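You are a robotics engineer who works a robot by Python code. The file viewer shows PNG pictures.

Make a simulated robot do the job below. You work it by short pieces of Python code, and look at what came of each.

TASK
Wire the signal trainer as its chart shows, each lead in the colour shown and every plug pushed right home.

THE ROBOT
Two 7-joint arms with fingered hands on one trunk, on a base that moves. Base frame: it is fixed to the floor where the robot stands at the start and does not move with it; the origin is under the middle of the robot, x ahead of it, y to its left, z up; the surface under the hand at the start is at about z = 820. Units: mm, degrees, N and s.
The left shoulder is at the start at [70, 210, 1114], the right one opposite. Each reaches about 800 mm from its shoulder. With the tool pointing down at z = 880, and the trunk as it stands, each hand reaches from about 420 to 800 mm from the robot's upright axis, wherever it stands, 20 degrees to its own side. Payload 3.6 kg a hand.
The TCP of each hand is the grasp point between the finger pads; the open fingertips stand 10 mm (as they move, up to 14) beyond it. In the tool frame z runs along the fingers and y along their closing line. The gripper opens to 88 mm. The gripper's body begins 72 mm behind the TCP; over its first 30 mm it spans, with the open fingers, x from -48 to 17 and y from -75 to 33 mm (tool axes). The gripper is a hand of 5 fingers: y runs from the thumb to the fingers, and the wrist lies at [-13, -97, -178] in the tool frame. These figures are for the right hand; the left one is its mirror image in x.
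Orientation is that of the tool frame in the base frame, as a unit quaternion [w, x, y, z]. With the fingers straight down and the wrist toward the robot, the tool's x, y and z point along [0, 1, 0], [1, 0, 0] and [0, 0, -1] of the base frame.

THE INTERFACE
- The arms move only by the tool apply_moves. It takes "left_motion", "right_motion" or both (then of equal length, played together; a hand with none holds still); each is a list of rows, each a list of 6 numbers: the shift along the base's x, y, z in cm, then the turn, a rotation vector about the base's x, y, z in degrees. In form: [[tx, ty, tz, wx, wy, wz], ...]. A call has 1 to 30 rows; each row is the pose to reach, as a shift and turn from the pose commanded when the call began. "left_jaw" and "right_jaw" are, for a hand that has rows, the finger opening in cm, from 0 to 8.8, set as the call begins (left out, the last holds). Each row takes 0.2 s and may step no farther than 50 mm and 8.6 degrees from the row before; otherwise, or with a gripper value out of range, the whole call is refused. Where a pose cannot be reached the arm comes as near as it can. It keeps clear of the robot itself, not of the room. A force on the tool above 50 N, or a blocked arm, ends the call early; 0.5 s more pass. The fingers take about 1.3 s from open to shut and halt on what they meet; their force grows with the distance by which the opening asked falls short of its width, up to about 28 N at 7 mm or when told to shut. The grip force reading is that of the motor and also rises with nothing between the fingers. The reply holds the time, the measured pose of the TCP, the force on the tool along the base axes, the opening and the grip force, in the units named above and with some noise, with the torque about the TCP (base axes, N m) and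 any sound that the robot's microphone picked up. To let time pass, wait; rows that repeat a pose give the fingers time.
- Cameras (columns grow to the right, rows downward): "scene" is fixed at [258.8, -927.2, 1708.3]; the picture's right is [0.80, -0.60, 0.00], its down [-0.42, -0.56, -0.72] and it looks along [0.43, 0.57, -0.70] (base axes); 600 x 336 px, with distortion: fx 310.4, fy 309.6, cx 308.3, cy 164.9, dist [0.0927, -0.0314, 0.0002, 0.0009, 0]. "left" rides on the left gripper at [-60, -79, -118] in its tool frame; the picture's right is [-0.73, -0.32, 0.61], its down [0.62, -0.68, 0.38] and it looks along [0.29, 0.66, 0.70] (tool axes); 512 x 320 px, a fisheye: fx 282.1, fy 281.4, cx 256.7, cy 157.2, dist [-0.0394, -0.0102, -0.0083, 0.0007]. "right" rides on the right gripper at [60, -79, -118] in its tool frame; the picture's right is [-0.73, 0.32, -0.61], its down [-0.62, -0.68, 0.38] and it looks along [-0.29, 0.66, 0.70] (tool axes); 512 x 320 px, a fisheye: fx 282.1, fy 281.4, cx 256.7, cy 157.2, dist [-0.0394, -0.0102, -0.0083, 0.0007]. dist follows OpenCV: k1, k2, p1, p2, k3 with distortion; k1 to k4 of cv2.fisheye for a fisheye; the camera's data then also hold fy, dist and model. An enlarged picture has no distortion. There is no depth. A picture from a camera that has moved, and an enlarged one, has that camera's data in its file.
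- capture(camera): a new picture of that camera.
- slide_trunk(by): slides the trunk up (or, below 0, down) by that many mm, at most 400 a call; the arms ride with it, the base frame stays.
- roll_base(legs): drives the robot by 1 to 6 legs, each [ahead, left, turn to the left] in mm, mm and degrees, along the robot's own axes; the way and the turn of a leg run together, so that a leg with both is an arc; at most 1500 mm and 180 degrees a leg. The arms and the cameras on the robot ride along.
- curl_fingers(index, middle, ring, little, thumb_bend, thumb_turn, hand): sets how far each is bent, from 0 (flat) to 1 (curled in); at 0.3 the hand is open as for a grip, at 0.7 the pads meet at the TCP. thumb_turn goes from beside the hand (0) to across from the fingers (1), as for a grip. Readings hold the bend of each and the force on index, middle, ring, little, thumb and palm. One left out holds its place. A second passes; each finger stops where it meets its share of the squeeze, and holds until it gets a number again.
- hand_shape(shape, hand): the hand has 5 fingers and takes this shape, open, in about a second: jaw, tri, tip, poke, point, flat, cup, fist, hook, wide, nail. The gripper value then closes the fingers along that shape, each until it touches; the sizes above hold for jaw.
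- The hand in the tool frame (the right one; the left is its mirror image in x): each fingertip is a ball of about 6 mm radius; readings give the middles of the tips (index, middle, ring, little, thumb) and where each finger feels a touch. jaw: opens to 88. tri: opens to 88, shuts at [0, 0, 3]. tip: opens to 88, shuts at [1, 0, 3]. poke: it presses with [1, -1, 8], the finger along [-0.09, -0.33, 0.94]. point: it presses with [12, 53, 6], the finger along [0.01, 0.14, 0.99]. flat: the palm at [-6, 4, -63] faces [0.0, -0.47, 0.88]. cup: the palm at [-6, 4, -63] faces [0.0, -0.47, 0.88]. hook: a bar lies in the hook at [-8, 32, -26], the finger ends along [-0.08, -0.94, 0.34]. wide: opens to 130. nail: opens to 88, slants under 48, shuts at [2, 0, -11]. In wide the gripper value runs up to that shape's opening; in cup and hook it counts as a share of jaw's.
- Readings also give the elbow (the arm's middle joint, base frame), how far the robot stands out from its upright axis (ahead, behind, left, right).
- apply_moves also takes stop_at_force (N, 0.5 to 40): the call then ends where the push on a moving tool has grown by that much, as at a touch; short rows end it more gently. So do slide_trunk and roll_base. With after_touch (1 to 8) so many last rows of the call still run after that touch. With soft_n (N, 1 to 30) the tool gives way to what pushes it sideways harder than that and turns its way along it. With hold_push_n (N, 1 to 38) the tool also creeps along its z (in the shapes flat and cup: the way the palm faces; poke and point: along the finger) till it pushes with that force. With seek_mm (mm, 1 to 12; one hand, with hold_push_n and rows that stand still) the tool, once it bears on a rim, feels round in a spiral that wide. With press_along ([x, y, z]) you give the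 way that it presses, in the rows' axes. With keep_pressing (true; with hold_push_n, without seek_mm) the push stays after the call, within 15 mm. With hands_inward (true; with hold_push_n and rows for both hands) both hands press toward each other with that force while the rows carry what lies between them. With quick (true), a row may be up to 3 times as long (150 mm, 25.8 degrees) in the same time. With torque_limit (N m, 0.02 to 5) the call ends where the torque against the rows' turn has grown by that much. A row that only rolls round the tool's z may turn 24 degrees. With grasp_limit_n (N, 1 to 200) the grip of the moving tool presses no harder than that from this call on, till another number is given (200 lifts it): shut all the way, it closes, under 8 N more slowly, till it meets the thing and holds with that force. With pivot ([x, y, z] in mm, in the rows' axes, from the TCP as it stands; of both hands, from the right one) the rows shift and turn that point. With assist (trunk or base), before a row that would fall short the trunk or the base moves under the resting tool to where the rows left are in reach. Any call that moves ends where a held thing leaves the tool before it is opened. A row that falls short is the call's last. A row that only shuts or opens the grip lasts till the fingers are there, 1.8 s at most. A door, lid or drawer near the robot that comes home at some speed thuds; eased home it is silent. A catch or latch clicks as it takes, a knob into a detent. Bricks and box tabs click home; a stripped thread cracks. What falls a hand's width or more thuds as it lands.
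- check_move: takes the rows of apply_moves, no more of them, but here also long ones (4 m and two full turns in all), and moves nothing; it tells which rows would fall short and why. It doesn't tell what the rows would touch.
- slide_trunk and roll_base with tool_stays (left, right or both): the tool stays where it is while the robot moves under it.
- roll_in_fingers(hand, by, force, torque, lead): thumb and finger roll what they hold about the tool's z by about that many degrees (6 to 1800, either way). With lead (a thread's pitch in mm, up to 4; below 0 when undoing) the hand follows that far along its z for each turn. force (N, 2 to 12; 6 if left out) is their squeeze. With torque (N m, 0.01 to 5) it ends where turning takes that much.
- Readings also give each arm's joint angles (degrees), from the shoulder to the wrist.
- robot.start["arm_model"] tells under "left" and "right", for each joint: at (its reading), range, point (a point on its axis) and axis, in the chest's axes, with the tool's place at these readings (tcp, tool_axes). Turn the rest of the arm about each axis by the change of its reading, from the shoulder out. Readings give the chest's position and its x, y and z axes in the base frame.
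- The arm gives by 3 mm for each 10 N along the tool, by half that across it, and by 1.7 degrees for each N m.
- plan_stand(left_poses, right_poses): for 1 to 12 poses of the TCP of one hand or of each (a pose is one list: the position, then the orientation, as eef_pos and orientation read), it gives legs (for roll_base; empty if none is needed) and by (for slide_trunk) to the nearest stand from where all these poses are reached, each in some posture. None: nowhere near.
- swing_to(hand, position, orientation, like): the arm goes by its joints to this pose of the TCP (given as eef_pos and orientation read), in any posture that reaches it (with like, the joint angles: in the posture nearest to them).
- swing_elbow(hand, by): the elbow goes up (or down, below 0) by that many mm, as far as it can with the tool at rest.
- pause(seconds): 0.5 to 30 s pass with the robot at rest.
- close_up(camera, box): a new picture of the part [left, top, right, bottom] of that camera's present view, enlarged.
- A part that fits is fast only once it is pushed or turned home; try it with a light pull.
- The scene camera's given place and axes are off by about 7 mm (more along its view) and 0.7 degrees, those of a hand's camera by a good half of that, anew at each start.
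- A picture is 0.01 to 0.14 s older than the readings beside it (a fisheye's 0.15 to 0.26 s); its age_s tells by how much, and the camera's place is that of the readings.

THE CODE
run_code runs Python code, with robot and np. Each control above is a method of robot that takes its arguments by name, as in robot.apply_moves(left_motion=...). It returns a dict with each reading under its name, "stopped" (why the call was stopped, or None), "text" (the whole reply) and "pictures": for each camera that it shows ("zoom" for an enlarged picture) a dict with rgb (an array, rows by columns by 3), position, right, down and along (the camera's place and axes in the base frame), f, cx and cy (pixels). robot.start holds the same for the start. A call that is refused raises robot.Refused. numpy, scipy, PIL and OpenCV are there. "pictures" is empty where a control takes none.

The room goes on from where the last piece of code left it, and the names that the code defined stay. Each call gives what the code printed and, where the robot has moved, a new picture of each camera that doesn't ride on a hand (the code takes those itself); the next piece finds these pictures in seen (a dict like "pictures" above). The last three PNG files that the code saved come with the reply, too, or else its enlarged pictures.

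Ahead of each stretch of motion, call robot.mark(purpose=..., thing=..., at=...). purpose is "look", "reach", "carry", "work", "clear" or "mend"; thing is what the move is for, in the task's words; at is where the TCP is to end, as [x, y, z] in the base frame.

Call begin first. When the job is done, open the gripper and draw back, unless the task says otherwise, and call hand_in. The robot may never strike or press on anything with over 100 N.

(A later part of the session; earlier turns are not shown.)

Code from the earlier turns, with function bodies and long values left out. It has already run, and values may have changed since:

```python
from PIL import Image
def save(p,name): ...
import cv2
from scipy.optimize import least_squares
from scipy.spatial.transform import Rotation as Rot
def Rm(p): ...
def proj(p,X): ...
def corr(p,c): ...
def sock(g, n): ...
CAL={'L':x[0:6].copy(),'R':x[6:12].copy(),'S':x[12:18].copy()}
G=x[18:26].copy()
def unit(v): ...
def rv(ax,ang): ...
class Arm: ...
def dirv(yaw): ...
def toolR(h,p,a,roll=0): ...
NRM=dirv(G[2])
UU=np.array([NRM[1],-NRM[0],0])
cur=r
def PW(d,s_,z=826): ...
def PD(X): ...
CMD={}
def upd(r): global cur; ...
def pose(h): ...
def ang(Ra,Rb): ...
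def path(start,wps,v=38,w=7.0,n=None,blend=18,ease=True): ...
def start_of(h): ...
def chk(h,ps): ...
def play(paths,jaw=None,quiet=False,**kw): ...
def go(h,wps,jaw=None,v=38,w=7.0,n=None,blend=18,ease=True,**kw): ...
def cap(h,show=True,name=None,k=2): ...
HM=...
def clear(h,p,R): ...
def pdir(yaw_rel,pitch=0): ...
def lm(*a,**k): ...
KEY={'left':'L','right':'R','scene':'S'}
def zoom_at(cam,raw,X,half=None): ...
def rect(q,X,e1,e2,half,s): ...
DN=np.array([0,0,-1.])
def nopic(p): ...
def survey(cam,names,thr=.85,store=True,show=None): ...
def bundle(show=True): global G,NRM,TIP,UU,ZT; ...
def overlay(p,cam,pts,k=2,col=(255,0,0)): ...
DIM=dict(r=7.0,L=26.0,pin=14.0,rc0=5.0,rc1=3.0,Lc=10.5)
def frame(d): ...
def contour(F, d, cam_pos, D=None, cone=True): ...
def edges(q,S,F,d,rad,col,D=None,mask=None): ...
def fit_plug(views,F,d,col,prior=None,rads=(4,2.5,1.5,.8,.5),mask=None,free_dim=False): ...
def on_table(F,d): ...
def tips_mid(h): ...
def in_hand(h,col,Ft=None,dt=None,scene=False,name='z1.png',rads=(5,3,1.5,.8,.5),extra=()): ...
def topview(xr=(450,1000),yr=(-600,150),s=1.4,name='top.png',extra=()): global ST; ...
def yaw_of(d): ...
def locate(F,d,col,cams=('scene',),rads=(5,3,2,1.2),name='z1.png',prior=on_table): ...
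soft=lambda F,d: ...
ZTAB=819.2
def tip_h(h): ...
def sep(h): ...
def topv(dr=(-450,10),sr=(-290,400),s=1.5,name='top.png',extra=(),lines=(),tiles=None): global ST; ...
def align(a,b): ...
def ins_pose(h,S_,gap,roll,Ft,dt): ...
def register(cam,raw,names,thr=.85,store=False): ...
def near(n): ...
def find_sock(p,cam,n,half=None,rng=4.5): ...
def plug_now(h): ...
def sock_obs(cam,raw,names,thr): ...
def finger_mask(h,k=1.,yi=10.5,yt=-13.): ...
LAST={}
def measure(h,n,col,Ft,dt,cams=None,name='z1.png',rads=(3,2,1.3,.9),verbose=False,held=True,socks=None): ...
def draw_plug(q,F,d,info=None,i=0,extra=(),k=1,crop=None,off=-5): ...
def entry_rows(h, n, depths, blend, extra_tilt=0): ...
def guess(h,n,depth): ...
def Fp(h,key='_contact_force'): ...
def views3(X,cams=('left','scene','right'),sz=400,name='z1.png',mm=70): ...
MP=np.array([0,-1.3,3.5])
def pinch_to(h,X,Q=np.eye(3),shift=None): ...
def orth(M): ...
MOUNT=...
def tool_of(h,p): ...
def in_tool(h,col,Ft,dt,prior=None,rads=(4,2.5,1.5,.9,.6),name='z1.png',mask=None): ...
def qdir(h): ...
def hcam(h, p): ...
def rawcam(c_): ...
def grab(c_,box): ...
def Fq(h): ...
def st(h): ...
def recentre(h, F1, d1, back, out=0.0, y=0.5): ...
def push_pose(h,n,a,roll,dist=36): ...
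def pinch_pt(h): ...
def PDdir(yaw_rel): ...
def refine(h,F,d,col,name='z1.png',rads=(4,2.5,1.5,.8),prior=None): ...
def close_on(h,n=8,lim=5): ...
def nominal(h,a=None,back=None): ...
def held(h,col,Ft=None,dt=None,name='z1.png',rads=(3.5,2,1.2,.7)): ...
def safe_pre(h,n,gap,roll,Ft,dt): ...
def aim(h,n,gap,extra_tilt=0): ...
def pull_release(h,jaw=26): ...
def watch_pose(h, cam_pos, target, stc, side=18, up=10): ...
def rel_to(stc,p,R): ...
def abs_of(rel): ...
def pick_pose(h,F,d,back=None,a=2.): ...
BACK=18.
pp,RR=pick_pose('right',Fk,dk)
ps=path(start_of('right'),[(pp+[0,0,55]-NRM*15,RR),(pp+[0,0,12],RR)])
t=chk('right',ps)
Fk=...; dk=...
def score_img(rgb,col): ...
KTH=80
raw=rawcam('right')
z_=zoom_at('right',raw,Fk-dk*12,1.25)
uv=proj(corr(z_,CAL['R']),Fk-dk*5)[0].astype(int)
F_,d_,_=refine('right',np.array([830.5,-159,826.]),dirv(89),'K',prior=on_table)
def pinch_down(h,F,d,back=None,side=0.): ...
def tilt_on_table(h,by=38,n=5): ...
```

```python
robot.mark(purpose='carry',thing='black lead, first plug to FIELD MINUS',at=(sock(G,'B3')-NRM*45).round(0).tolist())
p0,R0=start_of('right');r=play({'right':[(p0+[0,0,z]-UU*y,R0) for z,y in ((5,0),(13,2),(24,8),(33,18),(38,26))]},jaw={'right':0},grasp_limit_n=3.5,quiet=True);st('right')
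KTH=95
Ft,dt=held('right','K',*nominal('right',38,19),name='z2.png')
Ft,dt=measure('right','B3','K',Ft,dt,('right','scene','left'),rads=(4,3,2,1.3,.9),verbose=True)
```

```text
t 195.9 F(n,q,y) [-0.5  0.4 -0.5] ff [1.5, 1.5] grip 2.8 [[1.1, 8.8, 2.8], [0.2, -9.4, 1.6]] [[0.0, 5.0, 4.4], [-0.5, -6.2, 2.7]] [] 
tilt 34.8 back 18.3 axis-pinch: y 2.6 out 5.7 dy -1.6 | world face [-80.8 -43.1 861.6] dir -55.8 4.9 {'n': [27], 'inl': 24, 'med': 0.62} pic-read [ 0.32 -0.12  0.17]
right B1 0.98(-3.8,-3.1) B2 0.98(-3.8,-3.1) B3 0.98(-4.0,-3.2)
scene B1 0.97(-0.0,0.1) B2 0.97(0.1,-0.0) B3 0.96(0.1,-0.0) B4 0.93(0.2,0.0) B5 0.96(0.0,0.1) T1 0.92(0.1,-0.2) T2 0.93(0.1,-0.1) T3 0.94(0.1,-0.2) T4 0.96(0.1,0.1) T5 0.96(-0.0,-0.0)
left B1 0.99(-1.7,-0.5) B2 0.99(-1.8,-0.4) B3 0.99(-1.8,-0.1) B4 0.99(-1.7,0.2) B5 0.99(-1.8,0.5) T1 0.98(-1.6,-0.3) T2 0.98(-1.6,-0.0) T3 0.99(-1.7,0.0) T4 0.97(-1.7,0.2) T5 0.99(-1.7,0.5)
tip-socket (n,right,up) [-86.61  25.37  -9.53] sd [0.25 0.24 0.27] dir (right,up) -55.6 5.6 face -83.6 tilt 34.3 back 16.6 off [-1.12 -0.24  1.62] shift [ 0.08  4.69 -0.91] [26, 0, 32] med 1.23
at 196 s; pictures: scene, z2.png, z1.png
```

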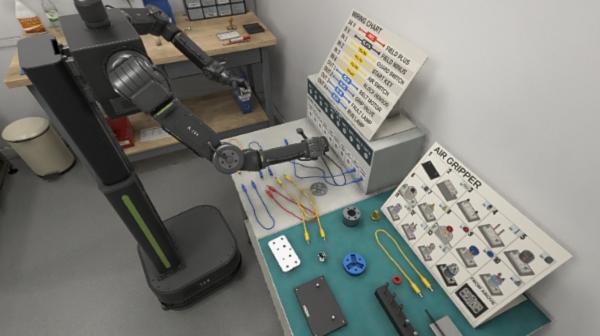

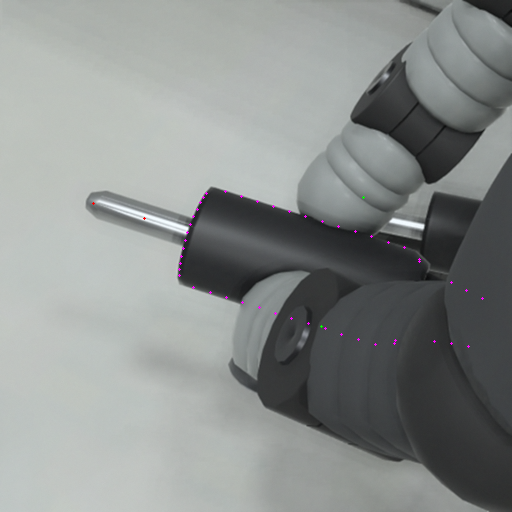

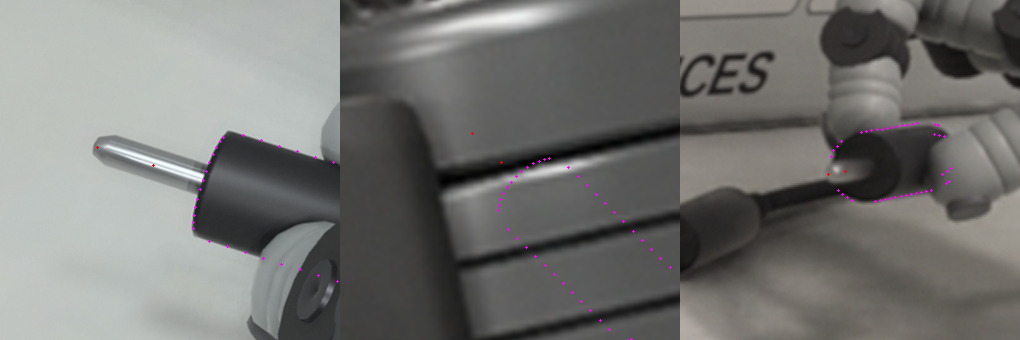

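```python
ROLL=66;p0,R0=start_of('right');Fn_,dn_=nominal('right',35,17.5)
Rh=toolR('right',pdir(80,86),36,0)
pre=safe_pre('right','B3',10,ROLL,Fn_,dn_);pre=(pre[0]-UU*2.5,pre[1])
Wa=[(PW(-85,-150,935),toolR('right',pdir(95,22),38,0)),(PW(-85,-175,1130),toolR('right',pdir(85,72),36,0)),(PW(-88,-178,1302),Rh)]
ps1=path((p0,R0),Wa,v=42,w=7.5);psx=path(ps1[-1],[(PW(-200,-212,1302),Rh)],n=6,ease=False)
Wb=[(PW(-198,-208,1266),Rh),(PW(-185,-60,1115),toolR('right',pdir(15,55),35,66)),(PW(-115,-10,1010),toolR('right',pdir(5,25),35,68)),(pre[0]-NRM*26+[0,0,14]+UU*10,pre[1]),pre]
ps2=path(psx[-1],Wb,v=34,w=7)
print(len(ps1),len(ps2),min(clear('right',*p)[1] for p in ps1+ps2),[lm('right',*w,step=20) for w in Wa+[psx[-1]]+Wb])
t=chk('right',Wa+[psx[-1]]+Wb);print(t[:250]);save({'rgb':np.zeros((4,4,3))},'z0.png')
```

```text
cam clearance 62
16 19 34 [49, 51, 37, 12, 15, 19, 36, 26, 31]
every row is in reach
right fingertips at the last pose, as now bent (base frame): [[883.0, -112.0, 867.0], [845.0, -132.0, 893.0], [830.0, -126.0, 893.0], [820.0, -122.0, 893.0], [883.0, -104.0, 885.0]]
at 196 s; pictures: scene
```

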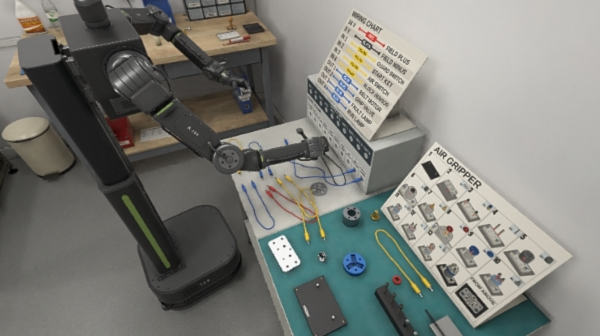

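```python
r=play({'right':ps1+psx},quiet=True)
if not r['stopped']: r=play({'right':ps2},quiet=True)
st('right');print(cur['right_joint angles'])
if not r['stopped']:
    Ft,dt=measure('right','B3','K',Fn_+[-1,0,1.5],dn_,('right','scene','left'),rads=(6,4,3,2,1.3,.9),verbose=True)
pl=cap('left',k=1.5)
```

```text
t 205.2 F(n,q,y) [-0.6 -0.8 -0.8] ff [0.0, 0.0] grip 2.1 [[0.2, 6.7, 3.9], [0.4, -5.7, 1.4]] [] ['heard: thud'] stopped in row 15 (right hand): the held thing left the tool; the commanded pose is now the measured one
[-1.8, 43.5, -0.9, 107.7, 56.3, -43.8, 126.5]
at 205 s; pictures: scene, left.png
```

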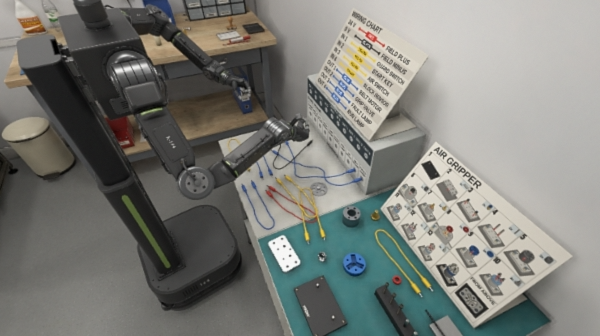

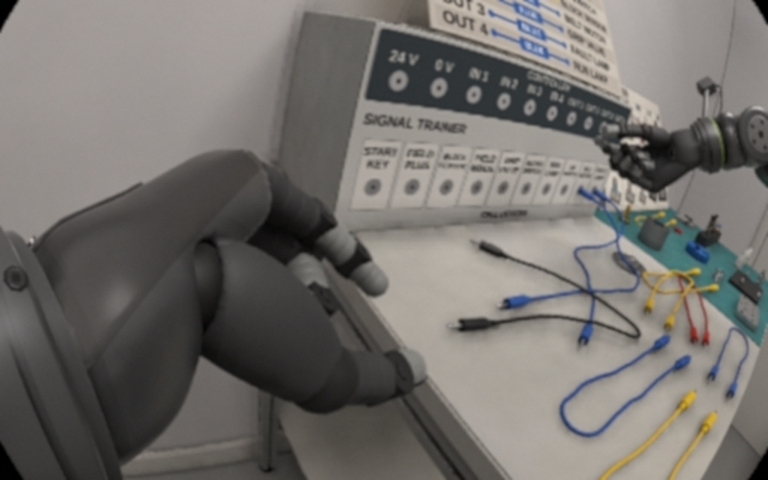

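```python
def cam_tiles(c_,boxes): 
    cc,txt=register(c_,rawcam(c_),['B1','B3','B5','T1','T3','T5']);return [corr(grab(c_,b),cc) for b in boxes]
LT=cam_tiles('left',[[280,130,400,250],[360,130,480,250],[340,200,460,320],[400,200,512,312]])
topv((-330,0),(-290,150),2.0,tiles=LT)
topv((-330,0),(-290,150),2.0,name='z2.png')
```

```text
at 205 s; pictures: top.png, z2.png
```

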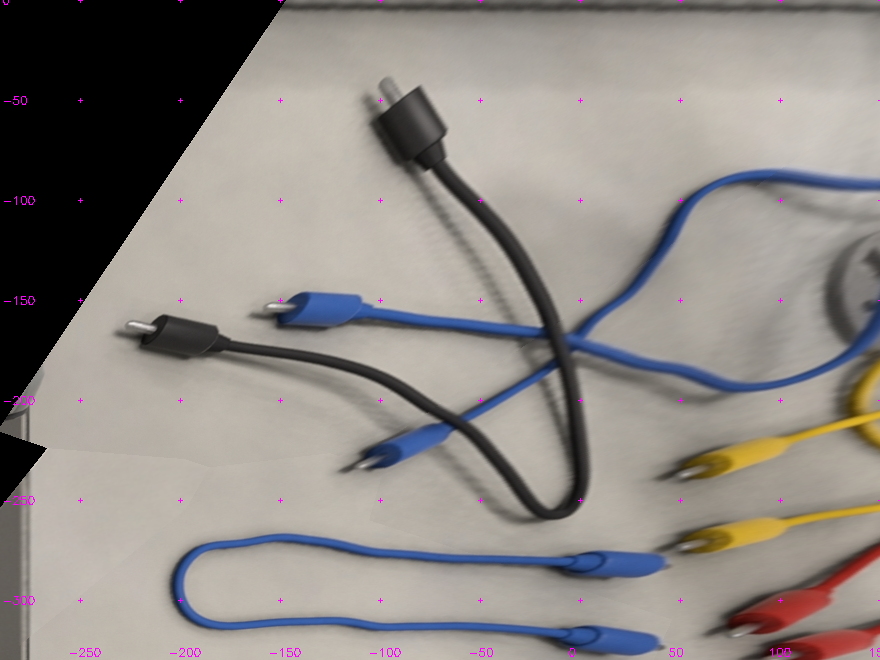

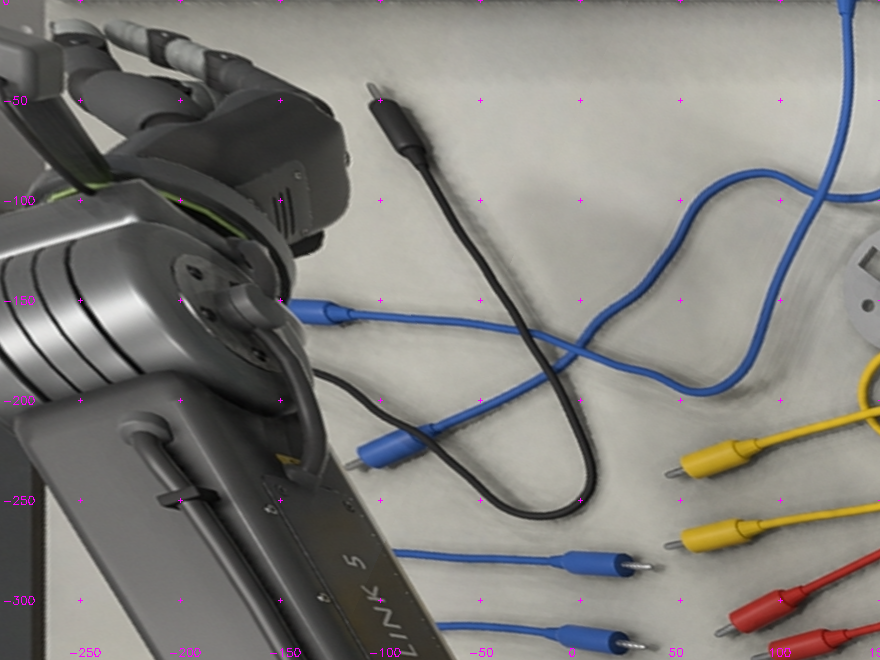

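```python
KTH=80
Fk,dk=locate(PW(-52,-99),PDdir(32),'K',('scene',),name='z2.png',rads=(3,2,1.2))
MPN=np.array([1.5,-1.,-10.8])
RR=toolR('right',dk,18);pp=np.array([Fk[0],Fk[1],ZTAB+8.5])-dk*19-RR@MPN-UU*3
ps=path(start_of('right'),[(pp+[0,0,50]-NRM*15,RR),(pp+[0,0,12],RR)]);t=chk('right',ps);print(len(ps),t[:160],lm('right',pp,RR),clear('right',pp,RR))
if t.startswith('every'):
    robot.mark(purpose='mend',thing='black lead, first plug',at=pp.round(0).tolist())
    upd(robot.hand_shape(shape='nail',hand='right'))
    r=play({'right':ps},jaw={'right':24},grasp_limit_n=5);print(cur['right_fingertips'])
    views3(Fk-dk*15,('right','left'),sz=450,mm=80)
```

```text
F [874.44 -85.54 826.1 ] panel [-55.11 -94.59 826.1 ] yaw 22.7 pitch 0.0 {'n': [47], 'inl': 47, 'med': 0.41}
15 every row is in reach
right fingertips at the last pose, as now bent (base frame): [[865.0, -96.0, 826.0], [842.0, -95.0, 865.0], [826.0, -99.0, 868.0], [816.0, 17 (3, 47)
t 209.7 stopped=None
 right pos [861.6, -89.3, 829.5] F [-0.1, -0.3, -0.1] M [-0.01, 0.01, -0.02] w 24.2 grip 0.1 q [40.0, 26.5, -59.1, 71.4, 6.2, -75.3, 118.3]
 >right joints allow a turn about the tool's z of: [70.0, -160.0]
[[2.3, 17.6, -11.9], [-7.0, -3.4, -39.4], [-21.4, -6.1, -47.4], [-31.2, -6.9, -51.7], [1.7, -19.4, -12.0]]
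at 210 s; pictures: scene, z2.png, z1.png
```

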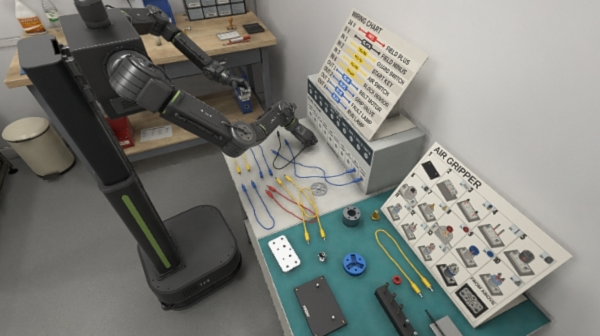

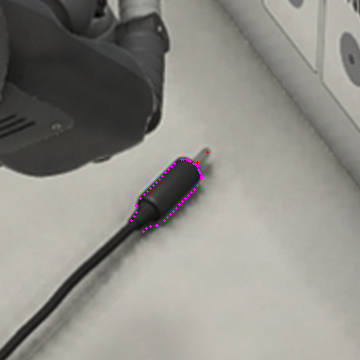

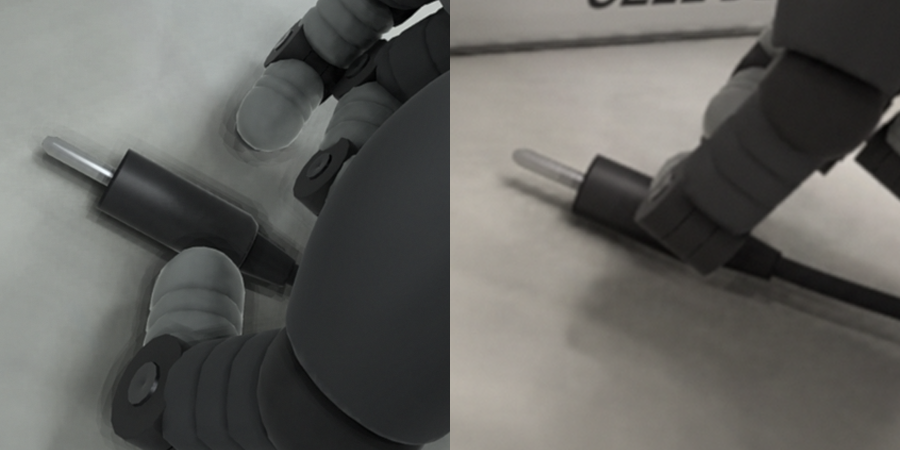

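```python
p0,R0=start_of('right')
r=play({'right':[(p0+dk*3-[0,0,z],R0) for z in (4,7,9.5,11.5,13,14.5,16,17.5)]},stop_at_force=3,quiet=True);print(tip_h('right'),cur.get('right_touch'),cur['right_fingertips'][::4],cur['stopped'])
close_on('right',8);print(cur['right_finger forces'])
p0,R0=start_of('right');r=play({'right':[(p0+[0,0,z],R0) for z in (5,13,21)]},quiet=True);st('right')
pt,Rt=pose('right');views3(pt+Rt@MPN+dk*5,('right','left','scene'),sz=450,mm=70)
```

```text
[6.2, 31.4, 34.5, 35.5, 8.3] [[-2.3, 13.7, -5.0], None, None, None, [-2.4, -14.0, -5.1]] [[2.1, 18.2, -9.9], [2.4, -17.9, -11.9]] stopped in row 8 (right hand): the force on the tool changed by as much as was asked; the commanded pose now lies on the row's line, as far along as the tool got
t 214.2 F(n,q,y) [-0.2 -2.9 -0.1] ff [7.1, 5.3] grip 5.0 [[2.8, 7.3, -11.3], [2.7, -13.1, -11.4]] [[0.9, 5.9, -8.9], [2.5, -7.6, -11.4]] [] 
tips [7.4, 7.5]
[7.1, 0.0, 0.0, 0.0, 5.3, 0.0]
t 215.3 F(n,q,y) [-0.5  0.2  0. ] ff [2.5, 2.7] grip 3.1 [[3.1, 8.5, -9.8], [1.6, -12.2, -10.0]] [[2.6, 3.9, -10.3], [1.9, -8.7, -11.1]] []
at 215 s; pictures: scene, z1.png
```

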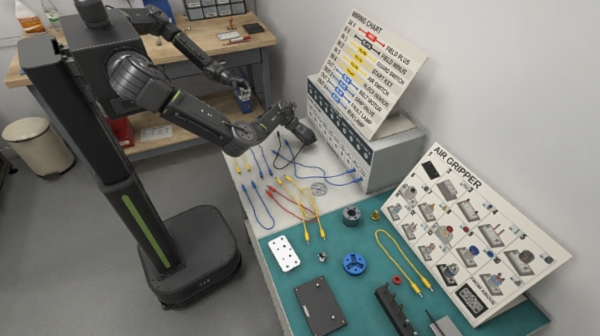

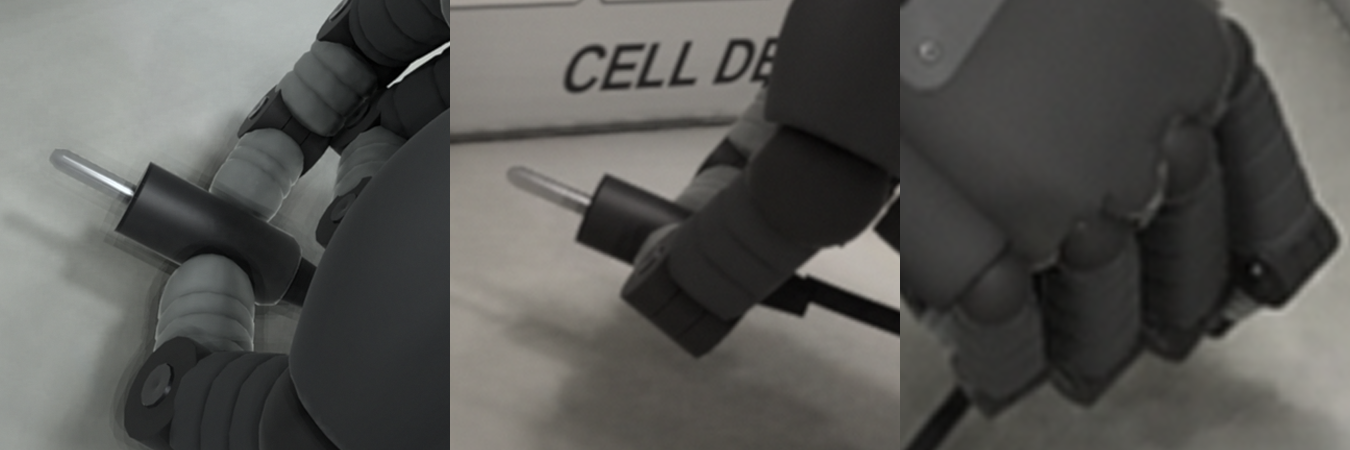

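```python
def mp(h):
    sg=1 if h=='right' else -1
    return np.array([2.0*sg,-1.5,-10.5]) if cur[h+'_shape']=='nail' else np.array([.3*sg,-1.3,3.5])
def finger_mask(h,k=1.,yi=None,yt=None):
    pt,Rt=pose(h);sg=1 if h=='right' else -1;yi=10.5 if yi is None else yi;yt=-13. if yt is None else yt
    if cur[h+'_shape']=='nail':
        segs=[([2,yi,-10.5],[2,yi+13,-19],6.3),([2,yi+13,-19],[6,yi+20,-38],7.5),([2,yt,-11],[2,yt-17,-17],7.3),([2,yt-17,-17],[3,yt-17,-42],9.5),([3,yt-17,-42],[4,-32,-70],15),([-8,8,-24],[-33,4,-38],7)]
    else:
        segs=[([0,yi,3.5],[2,yi+7,-12],6.3),([2,yi+7,-12],[6,yi+17,-32],7.5),([0,yt,3],[0,yt-5,-15],7.3),([0,yt-5,-15],[2,yt-10,-40],9.5),([2,yt-10,-40],[4,-30,-70],16),([-8,8,-24],[-33,4,-38],7)]
    C=[];Rr=[]
    for a,b,r_ in segs:
        for t in np.linspace(0,1,7): C.append(pt+Rt@((np.array(a)*(1-t)+np.array(b)*t)*[sg,1,1]+[1.3,0,0]));Rr.append(r_*k)
    C=np.array(C);Rr=np.array(Rr)
    def mask(q,X,shift=0):
        o=np.array(q['position']);v=X-o;L=np.linalg.norm(v,axis=1);v=v/L[:,None];t=(C+shift-o)@v.T;dist=np.sqrt(np.maximum(((C+shift-o)**2).sum(1)[:,None]-t**2,0))
        return ~((dist<Rr[:,None])&(t<L[None])).any(0)
    return mask
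import inspect
def outy(h,Fl,dl):
    m=mp(h);sg=1 if h=='right' else -1;c=Fl+dl*((m-Fl)@dl);qv=unit(np.cross(dl,[0,1,0]))*sg
    return dict(tilt=np.degrees(np.arctan2(dl[2],sg*dl[0])),back=(Fl-m)@dl,out=(c-m)@qv,y=(c-m)[1],dy=np.degrees(dl[1]))
def fmt(d): return ' '.join('%s %.1f'%kv for kv in d.items())
def nominal(h,a=18,back=18):
    a=np.radians(a);sg=1 if h=='right' else -1;dt=np.array([sg*np.cos(a),0,np.sin(a)]);return mp(h)+dt*back,dt
def in_tool(h,col,Ft,dt,grip=True,rads=(3.5,2,1.2,.7),name='z1.png',w=None):
    raw=rawcam(h);pt,Rt=pose(h);F,d=pt+Rt@Ft,Rt@dt;q=corr(zoom_at(h,raw,F-d*8,1.2),CAL[KEY[h]]);m=mp(h)
    def prior(F,d): Fl,dl=Rt.T@(F-pt),Rt.T@d;c=Fl+dl*((m-Fl)@dl);return np.r_[(c-m)/2.,dl[1]/.08]
    w=w or cur[h+'_width']/2+6.5
    F,d,info=fit_plug([q],F,d,col,prior if grip else None,rads=rads,mask=finger_mask(h) if grip else finger_mask(h,1,w,-w-1));Fl,dl=Rt.T@(F-pt),Rt.T@d
    print('hand cam:',fmt(outy(h,Fl,dl)),{k:info[k] for k in('n','inl','med')})
    if name: Image.fromarray(draw_plug(q,F,d,info,crop=400)).save(name)
    return Fl,dl
def measure(h,n,col,Ft,dt,cams=None,name='z1.png',rads=(3,2,1.3,.9),verbose=False,held=True,socks=None):
    pt,Rt=pose(h);S_=sock(G,n);cams=list(cams or (h,'scene','left' if h=='right' else 'right'));F,d=pt+Rt@Ft,Rt@dt;sg=1 if h=='right' else -1
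    Z=[];OB=[];CN=[];SG=[]
    for c_ in cams:
        raw=rawcam(c_);p=zoom_at(c_,raw,F+d*4,1.1 if c_==h else None)
        if p is None: continue
        ob,txt=sock_obs(c_,raw,socks or near(n),.75 if c_==h else .88)
        if verbose: print(c_,txt)
        Z.append(p);OB.append(ob);CN.append(c_);SG.append(np.array([.3]*3+[.03]*3) if c_=='scene' else np.array([2.5]*3+[.15]*3))
    Ss=[score_img(p['rgb'],col) for p in Z];K=len(Z);e=np.zeros((K,6));w=cur[h+'_width']/2+6.5;mk=finger_mask(h) if held else finger_mask(h,1,w,-w-1);m=mp(h);ih=CN.index(h) if h in CN else None
    Mh=Rm(Z[ih]) if ih is not None else None;Zn=[nopic(p) for p in Z]
    if ih is not None and 'shift' in LAST and LAST.get('h')==h and not OB[ih]: e[ih,:3]=Mh.T@LAST['shift']
    def shift(e): return Mh@e[ih,:3] if ih is not None else np.zeros(3)
    def rs(e): return np.concatenate([(e/np.array(SG)).ravel()]+[(proj(corr(p,CAL[KEY[c_]]+e[i]),sock(G,nn))[0]-uv)/((.5 if c_=='scene' else 1.)*(1 if sc>.9 else 2.5)) for i,c_ in enumerate(CN) for p,nn,uv,sc in OB[i]])
    e_=least_squares(lambda x:rs(x.reshape(K,6)),e.ravel(),loss='soft_l1').x.reshape(K,6)
    for i in range(K):
        if OB[i]: e[i]=e_[i]
    F=F+shift(e)
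    for it,rad in enumerate(rads):
        vs=[corr(p,CAL[KEY[c_]]+e[i]) for i,(p,c_) in enumerate(zip(Z,CN))];sh=shift(e)
        E=[edges(q,S,F,d,rad,col,None,lambda q,X:mk(q,X,sh)) for q,S in zip(vs,Ss)];M=frame(d)
        def un(x): return F+x[:3],Rot.from_rotvec(M@[0,x[3],x[4]]/20).as_matrix()@M,e+x[5:].reshape(K,6)
        def f(x,rob=True):
            F2,M2,e2=un(x);r=[]
            for i,(pts,ed,nn,kind) in enumerate(E):
                if len(pts)<6: continue
                q=corr(Zn[i],CAL[KEY[CN[i]]]+e2[i]);rr=((proj(q,F2+pts@M2.T)-ed)*nn).sum(1)/np.where(kind>=2,1.5,.7)/(1.6 if CN[i]==h else 1)
                cs=max(1.2,rad*q['f']/np.linalg.norm(F-q['position'])*.3);r.append(np.sign(rr)*cs*np.sqrt(np.log1p((rr/cs)**2)) if rob else rr)
            if rob:
                t=rs(e2);r+=[np.sign(t)*np.sqrt(2*(np.sqrt(1+t*t)-1)),x[:5]/10]
                if held: Fl,dl=Rt.T@(F2-pt-shift(e2)),Rt.T@M2[:,0];c=Fl+dl*((m-Fl)@dl);r.append(np.r_[(c-m)/2.,dl[1]/.08])
            return np.concatenate(r) if r else np.zeros(1)
        s=least_squares(f,np.zeros(5+6*K),max_nfev=12);rr=f(s.x,False);F,M2,e=un(s.x);d=M2[:,0]
    vs=[corr(p,CAL[KEY[c_]]+e[i]) for i,(p,c_) in enumerate(zip(Z,CN))];cov=np.linalg.inv(s.jac.T@s.jac)[:3,:3]
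    Fl,dl=Rt.T@(F-pt-shift(e)),Rt.T@d;tip=F+d*DIM['pin'];B_=np.array([NRM,UU,-DN])
    LAST.update(h=h,F=F,d=d,shift=shift(e),err=PD(tip)-PD(S_),sd=np.sqrt(np.diag(B_@cov@B_.T)),med=np.median(abs(rr)),n=[len(a[0]) for a in E],views=vs,OB=dict(zip(CN,OB)),o=outy(h,Fl,dl))
    print(n,'tip(n,right,up)',LAST['err'].round(1),'sd %.1f'%LAST['sd'].max(),'dir %.1f %.1f |'%(np.degrees(d@UU),np.degrees(d[2])),fmt(LAST['o']),'| shift',(B_@shift(e)).round(1),LAST['n'],[len(o) for o in OB],'med %.2f'%LAST['med'])
    ims=np.hstack([draw_plug(q,F+0,d,None,k=int(np.clip(round(6./(q['f']/np.linalg.norm(F-q['position']))),1,5)),crop=320,extra=[S_],off=3) for q in vs])
    Image.fromarray(ims if name else ims[:4,:4]).save(name or 'z0.png')
    return Fl,dl
def ins_pose(h,S_,gap,roll,Ft,dt,lean=0):
    sg=1 if h=='right' else -1;a=np.degrees(np.arctan2(dt[2],sg*dt[0]));R=toolR(h,NRM,a,roll);R=align(R@dt,NRM)@R;R=rv(R[:,1],np.radians(lean)*sg)@R
    return S_-NRM*gap-R@(Ft+dt*DIM['pin']),R
def safe_pre(h,n,gap,roll,Ft,dt,lean=0):
    p,R=ins_pose(h,sock(G,n),gap,roll,Ft,dt,lean);print('cam clearance',round(-PD(p+R@MOUNT[h][0])[0]));return p,R
KTH=95
Ft,dt=in_tool('right','K',*nominal('right',18,17),name='z2.png')
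pre=safe_pre('right','B3',8,66,*nominal('right',outy('right',Ft,dt)['tilt'],outy('right',Ft,dt)['back']),lean=8);pre=(pre[0]-UU*2.5,pre[1])
ps=path(start_of('right'),[(pre[0]-NRM*22+[0,0,3],toolR('right',pdir(12),25,42)),pre],w=7.5);t=chk('right',ps);print(len(ps),t[:60],min(clear('right',*p)[1] for p in ps))
robot.mark(purpose='carry',thing='black lead, first plug to FIELD MINUS',at=pre[0].round(0).tolist())
if t.startswith('every'):
    r=play({'right':ps},quiet=True);st('right')
    Ft,dt=measure('right','B3','K',Ft,dt,rads=(5,3,2,1.3,.9),verbose=True)
```

```text
hand cam: tilt 36.5 back 18.0 out -2.1 y -2.5 dy 6.2 {'n': [27], 'inl': 7, 'med': 5.7}
cam clearance 73
14 every row is in reach
right fingertips at the last pose, as  24
t 218.7 F(n,q,y) [-0.7 -0.5  0.1] ff [3.4, 3.2] grip 2.9 [[2.8, 7.2, -10.3], [2.4, -12.6, -11.5]] [[1.7, 3.5, -10.7], [1.7, -7.4, -10.9]] [] 
right B1 0.93(-4.0,-0.3) B2 0.94(-3.9,-0.6) B3 0.93(-3.7,-0.9) B4 0.94(-3.6,-1.0)
scene B2 0.97(0.1,0.1) B3 0.96(0.0,0.0) B4 0.95(0.2,-0.2) B5 0.97(0.0,0.1) T1 0.92(0.1,-0.2) T2 0.93(0.1,-0.1) T3 0.94(0.1,-0.2) T4 0.96(0.1,0.1) T5 0.96(-0.0,-0.0)
left B1 0.99(-1.6,-1.3) B2 0.99(-1.5,-1.2) B3 0.99(-1.5,-0.9) T1 0.97(-1.4,-1.3) T2 0.98(-1.3,-1.2) T3 0.98(-1.3,-1.0) T4 0.98(-1.2,-1.0) T5 0.98(-1.0,-0.7)
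B3 tip(n,right,up) [-15.    1.3   4.7] sd 0.2 dir 19.0 15.2 | tilt 19.8 back 18.7 out -0.1 y -0.4 dy -6.0 | shift [-3.4 -1.5 -0.3] [22, 30, 30] [4, 9, 8] med 0.66
at 219 s; pictures: scene, z2.png, z1.png
```

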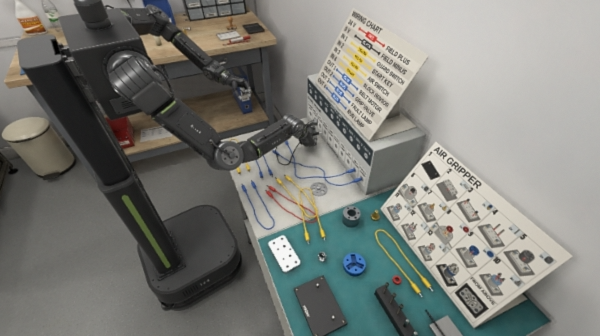

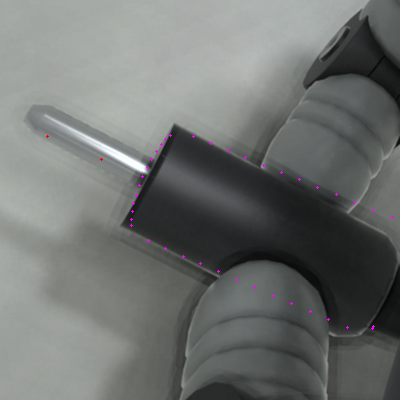

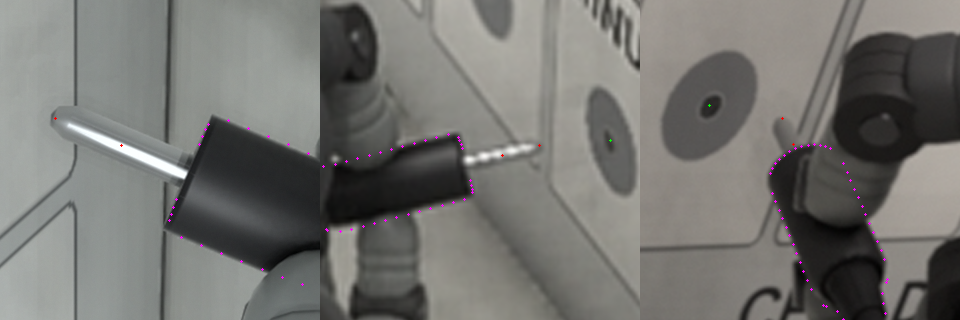

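```python
robot.mark(purpose='work',thing='black plug into FIELD MINUS',at=(sock(G,'B3')-NRM*25).round(0).tolist())
tg=aim('right','B3',3,7);print(PD(tg[0]+tg[1]@MOUNT['right'][0]))
r=go('right',[tg],n=4,quiet=True);st('right')
Ft,dt=measure('right','B3','K',Ft,dt)
```

```text
[-19.07   3.78 996.36]
t 220.1 F(n,q,y) [ 0.5  0.8 -0.1] ff [3.5, 3.4] grip 2.9 [[2.8, 7.2, -10.3], [2.4, -12.6, -10.8]] [[2.2, 3.2, -10.6], [1.9, -8.2, -10.6]] [] 
B3 tip(n,right,up) [-3.1  1.   0.5] sd 0.2 dir 7.0 2.9 | tilt 19.7 back 18.5 out 3.9 y 1.3 dy -5.9 | shift [-5.6  1.9  2.8] [22, 21, 33] [0, 7, 7] med 0.51
at 220 s; pictures: scene, z1.png
```

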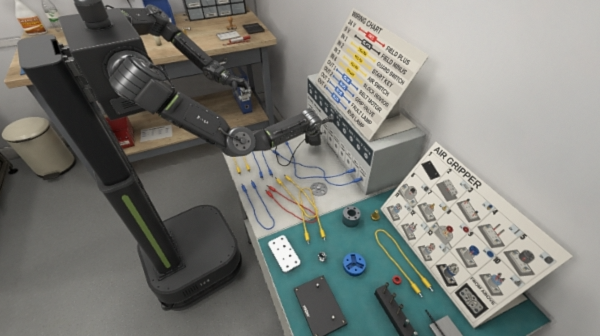

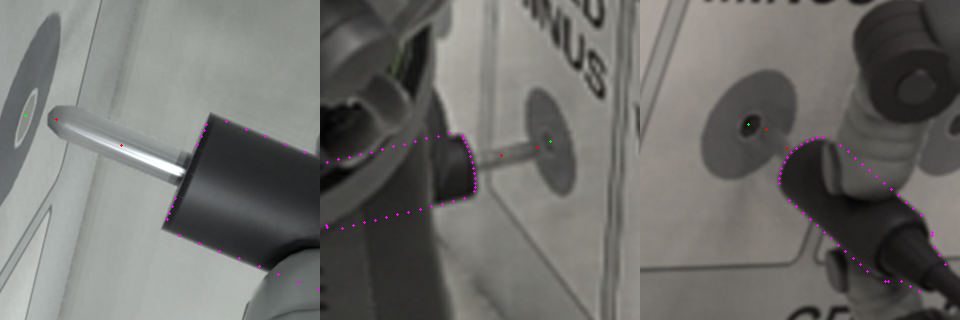

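```python
import inspect
st('right');st('left');print(cur['right_shape'],cur['right_fingertips'],CMD.keys(), DIM)
Ft,dt=measure('right','B3','K',Ft,dt,verbose=True)
topv()
print(HM.shape); print(HM[:8])
```

```text
t 220.1 F(n,q,y) [ 0.5  0.8 -0.1] ff [3.5, 3.4] grip 2.9 [[2.8, 7.2, -10.3], [2.4, -12.6, -10.8]] [[2.2, 3.2, -10.6], [1.9, -8.2, -10.6]] [] 
t 220.1 F(n,q,y) [-0.5 -0.3 -0.4] ff [0.1, 0.0] grip 0.1 [[0.2, 19.4, 3.2], [-1.0, -20.1, 3.7]] [] [] 
nail [[2.8, 7.2, -10.3], [-7.2, -3.3, -44.8], [-21.1, -5.6, -51.4], [-31.1, -5.7, -55.8], [2.4, -12.6, -10.8]] dict_keys(['right']) {'r': 5.95, 'L': 26.4, 'pin': 13.7, 'rc0': 4.3, 'rc1': 2.6, 'Lc': 10.0}
right 
scene B3 0.92(0.1,0.0) B4 0.93(0.1,-0.2) B5 0.97(-0.0,0.0) T1 0.92(0.1,-0.2) T2 0.93(0.1,-0.1) T3 0.94(0.1,-0.2) T5 0.96(0.0,0.0)
left B1 0.99(-1.7,-1.4) B2 0.99(-1.7,-1.3) B3 0.94(-1.4,-1.1) T1 0.98(-1.5,-1.5) T2 0.98(-1.4,-1.3) T3 0.98(-1.4,-1.2) T4 0.98(-1.3,-1.1)
B3 tip(n,right,up) [-3.1  0.8  0.6] sd 0.2 dir 6.5 3.2 | tilt 20.0 back 18.6 out 2.5 y 0.6 dy -6.3 | shift [-5.5  1.   1.4] [22, 20, 32] [0, 7, 7] med 0.53
(20, 4)
[[  0.  18.   4.   6.]
 [  0. -18.   3.   7.]
 [  4.  27. -12.   7.]
 [  8.  30. -35.   8.]
 [ 10.  25. -62.  10.]
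 [  0. -25. -20.   8.]
 [  3. -32. -60.  14.]
 [ -8.  10. -20.   7.]]
at 220 s; pictures: z1.png, top.png
```

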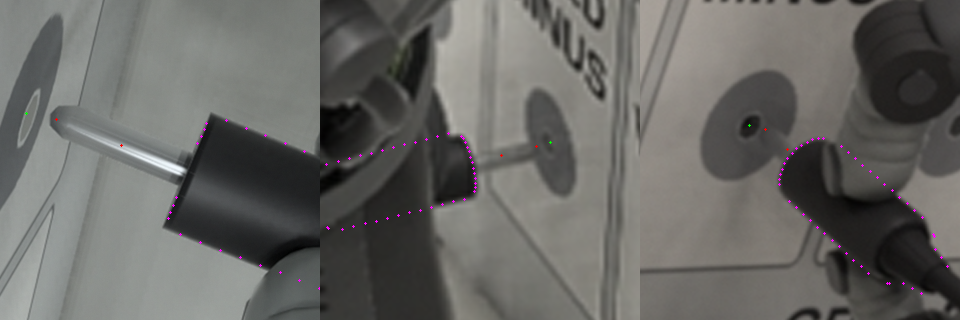

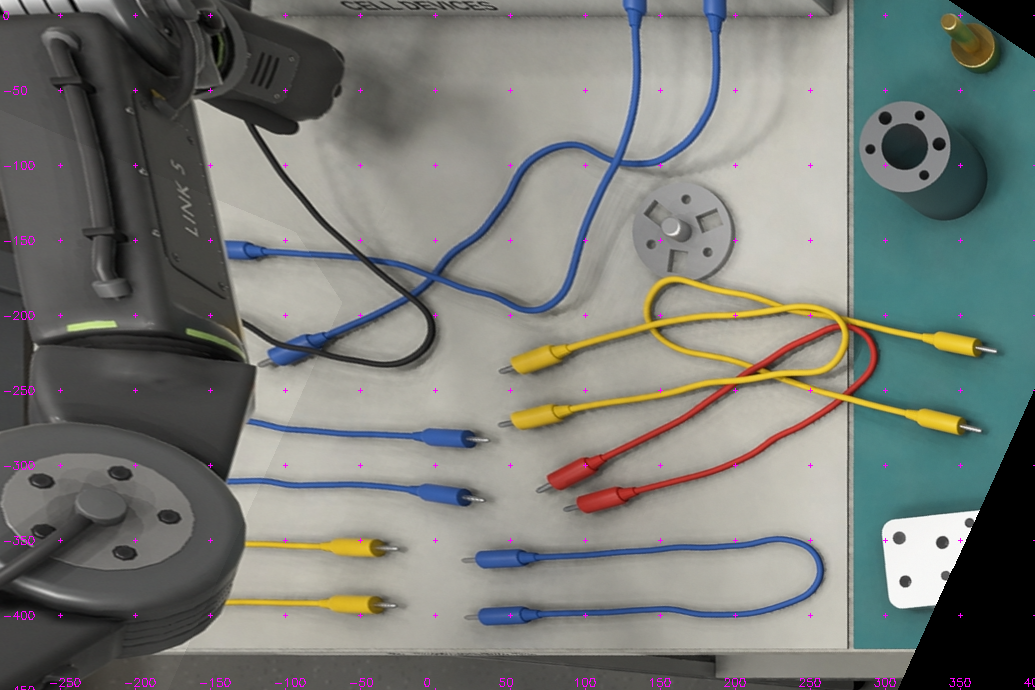

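```python
def entry_rows(h,n,depths,blend,extra_tilt=0):
    F,d=LAST['F'],LAST['d'];pt,Rt=pose(h);pt=pt+LAST['shift'];pc,Rc_=start_of(h);sg=1 if h=='right' else -1;S_=sock(G,n)
    m=pt+Rt@mp(h);L=(F-m)@d+DIM['pin'];Pn=F+d*DIM['pin']-d*L;out=[]
    for x,b in zip(depths,blend):
        db=unit(d*(1-b)+NRM*b);Q=rv(Rt[:,1],np.radians(extra_tilt*b)*sg)
        new=S_+NRM*x-db*L+Q@(pt-Pn);out.append((pc+new-pt,Q@Rc_))
    return out
def htilt(h,R): 
    a=R.T@NRM;return np.degrees(np.arctan2(a[2],a[0]*(1 if h=='right' else -1))),np.degrees(a[1])
def camcl(h,p,R): return round(-PD(p+R@MOUNT[h][0])[0])
h='right';p,R=pose(h);print(htilt(h,R),camcl(h,p,R),PD(p),MOUNT[h][0],R.round(2))
for et in (0,8,-8):
    rr=entry_rows(h,'B3',[-1.2,.5,2.5,4.5,6.5,8.5,13.5],[0,0,.2,.6,1,1,1],et)
    print(et,[(np.round(htilt(h,R)),camcl(h,p,R),clear(h,p,R),lm(h,p,R)) for p,R in rr])
print(cur['right_joint angles'])
for c_ in ('left',):
    cap(c_)
Image.fromarray(rawcam('scene')['rgb']).resize((1200,672),Image.LANCZOS).save('scene.png')
cap('right')
```

```text
(np.float64(27.3081116878323), np.float64(-6.1400547511094254)) 19 [-27.08 -85.27 868.4 ] [  60.  -79. -118.] [[ 0.78 -0.18  0.6 ]
 [-0.62 -0.38  0.69]
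 [ 0.1  -0.91 -0.41]]
0 [(array([27., -6.]), 17, (24, 11), 39), (array([27., -6.]), 16, (24, 9), 40), (array([27., -6.]), 14, (24, 7), 40), (array([27., -6.]), 12, (25, 5), 40), (array([27., -6.]), 10, (26, 3), 39), (array([27., -6.]), 8, (26, 1), 39), (array([27., -6.]), 3, (26, -4), 38)]
8 [(array([27., -6.]), 17, (24, 11), 39), (array([27., -6.]), 16, (24, 9), 40), (array([29., -6.]), 17, (24, 11), 37), (array([32., -6.]), 22, (25, 9), 32), (array([35., -6.]), 27, (26, 6), 28), (array([35., -6.]), 25, (26, 4), 29), (array([35., -6.]), 20, (26, -1), 30)]
-8 [(array([27., -6.]), 17, (24, 11), 39), (array([27., -6.]), 16, (24, 9), 40), (array([25., -6.]), 10, (24, 4), 38), (array([22., -6.]), 1, (25, -6), 34), (array([19., -6.]), -7, (25, -11), 30), (array([19., -6.]), -9, (25, -11), 29), (array([19., -6.]), -14, (25, -11), 28)]
[36.9, 26.9, -26.9, 58.4, 55.2, -63.8, 126.4]
at 220 s; pictures: left.png, scene.png, right.png
```

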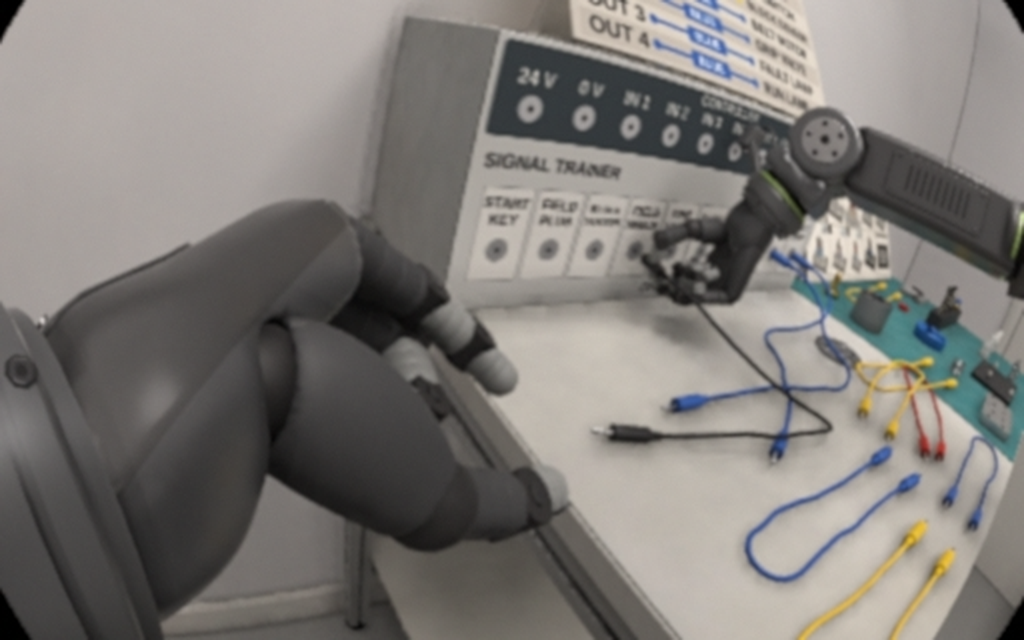

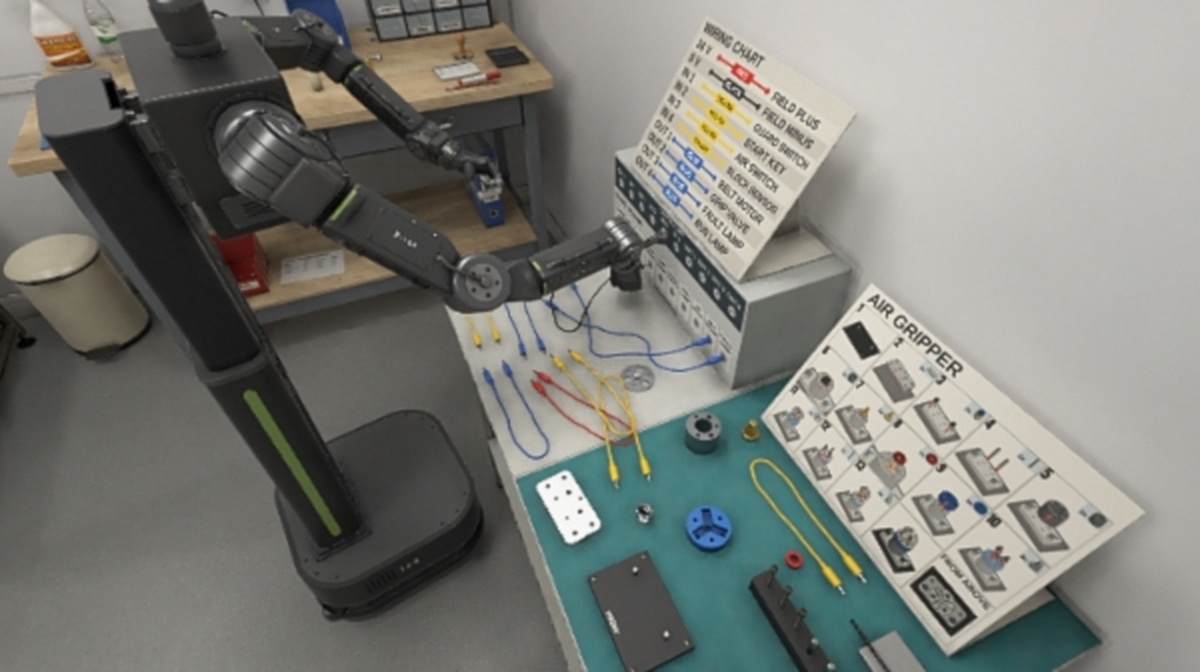

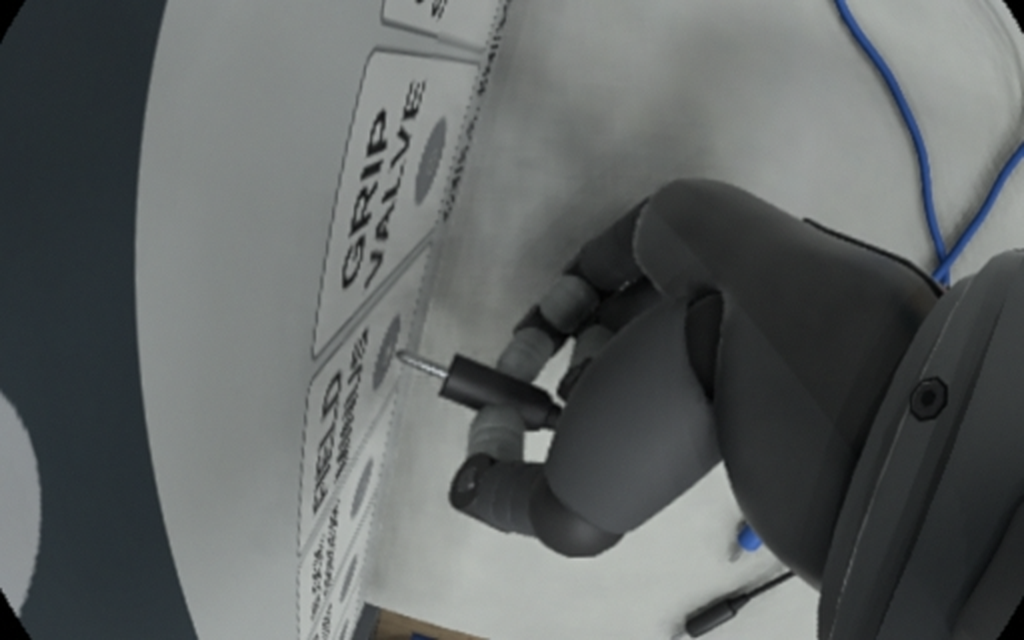

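```python
h='right'
robot.mark(purpose='work',thing='black lead plug into FIELD MINUS',at=[float(x) for x in (sock(G,'B3')-NRM*20)])
r=play({h:entry_rows(h,'B3',[-1.2,.5,2.5,4.5,6.5,8.5,10.5],[0,0,.2,.55,.85,1,1],8)},stop_at_force=5.5,quiet=True);st(h)
Ft,dt=guess(h,'B3',6);Ft,dt=measure(h,'B3','K',Ft,dt);p,R=pose(h);print(htilt(h,R),camcl(h,p,R))
```

```text
t 222.1 F(n,q,y) [-3.3  1.   0.2] ff [3.5, 3.3] grip 4.4 [[2.8, 7.2, -10.3], [1.1, -12.4, -11.9]] [[0.4, 3.2, -8.3], [2.0, -8.2, -8.9]] [] 
B3 tip(n,right,up) [3.3 0.2 0.4] sd 0.2 dir 5.7 0.8 | tilt 29.6 back 13.0 out 2.0 y -1.8 dy -4.5 | shift [-4.6 -0.4 -0.9] [22, 21, 38] [1, 7, 7] med 0.49
(np.float64(35.1976345886339), np.float64(-6.1125875353399675)) 25
at 222 s; pictures: scene, z1.png
```

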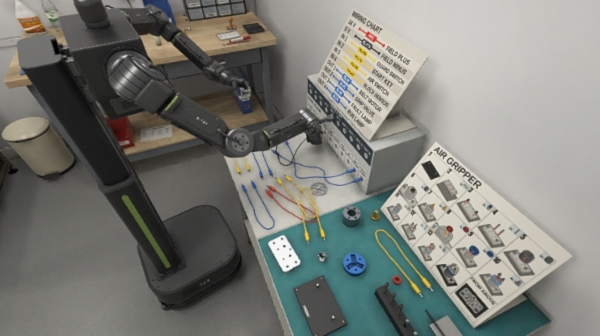

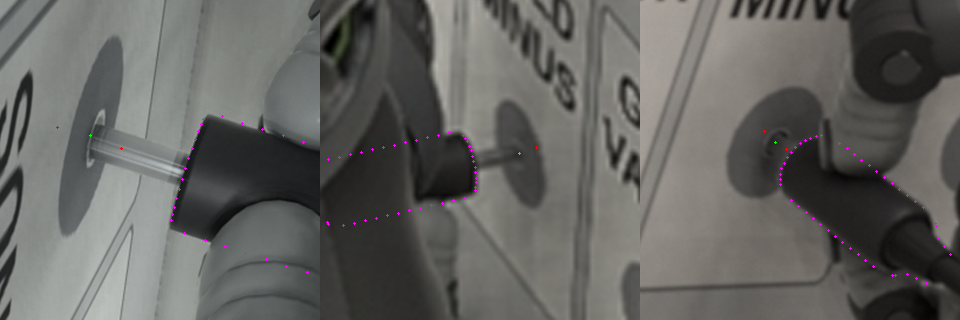

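```python
views3(LAST['F']-LAST['d']*10,sz=500,mm=60)
for k in cur:
    if k.startswith('right'): print(k,cur[k])
print(PD(rawcam('left')['position']),PD(rawcam('right')['position']))
```

```text
right_eef_pos [911.8, -105.3, 869.7]
right_orientation [-0.477, 0.786, -0.282, 0.273]
right_contact_force [-3.1, 1.6, -0.3]
right_moment [0.01, -0.03, -0.02]
right_width 6.5
right_finger_force 4.4
right_shape nail
right_bend [0.74, 0.97, 0.99, 1.0, 0.5, 1.0]
right_finger forces [3.5, 0.0, 0.0, 0.0, 3.3, 0.0]
right_fingertips [[2.8, 7.2, -10.3], [-7.2, -3.3, -44.8], [-21.1, -5.6, -51.4], [-31.1, -5.7, -55.8], [1.1, -12.4, -11.9]]
right_touch [[0.4, 3.2, -8.3], None, None, None, [2.0, -8.2, -8.9]]
right_joint angles [35.7, 26.1, -26.6, 60.3, 48.8, -59.2, 135.0]
right_elbow [506.7, -181.2, 1065.7]
right joints allow a turn about the tool's z of [40.0, -130.0]
[-346.23 -453.73 1040.04] [-25.13   3.42 997.43]
at 222 s; pictures: z1.png
```

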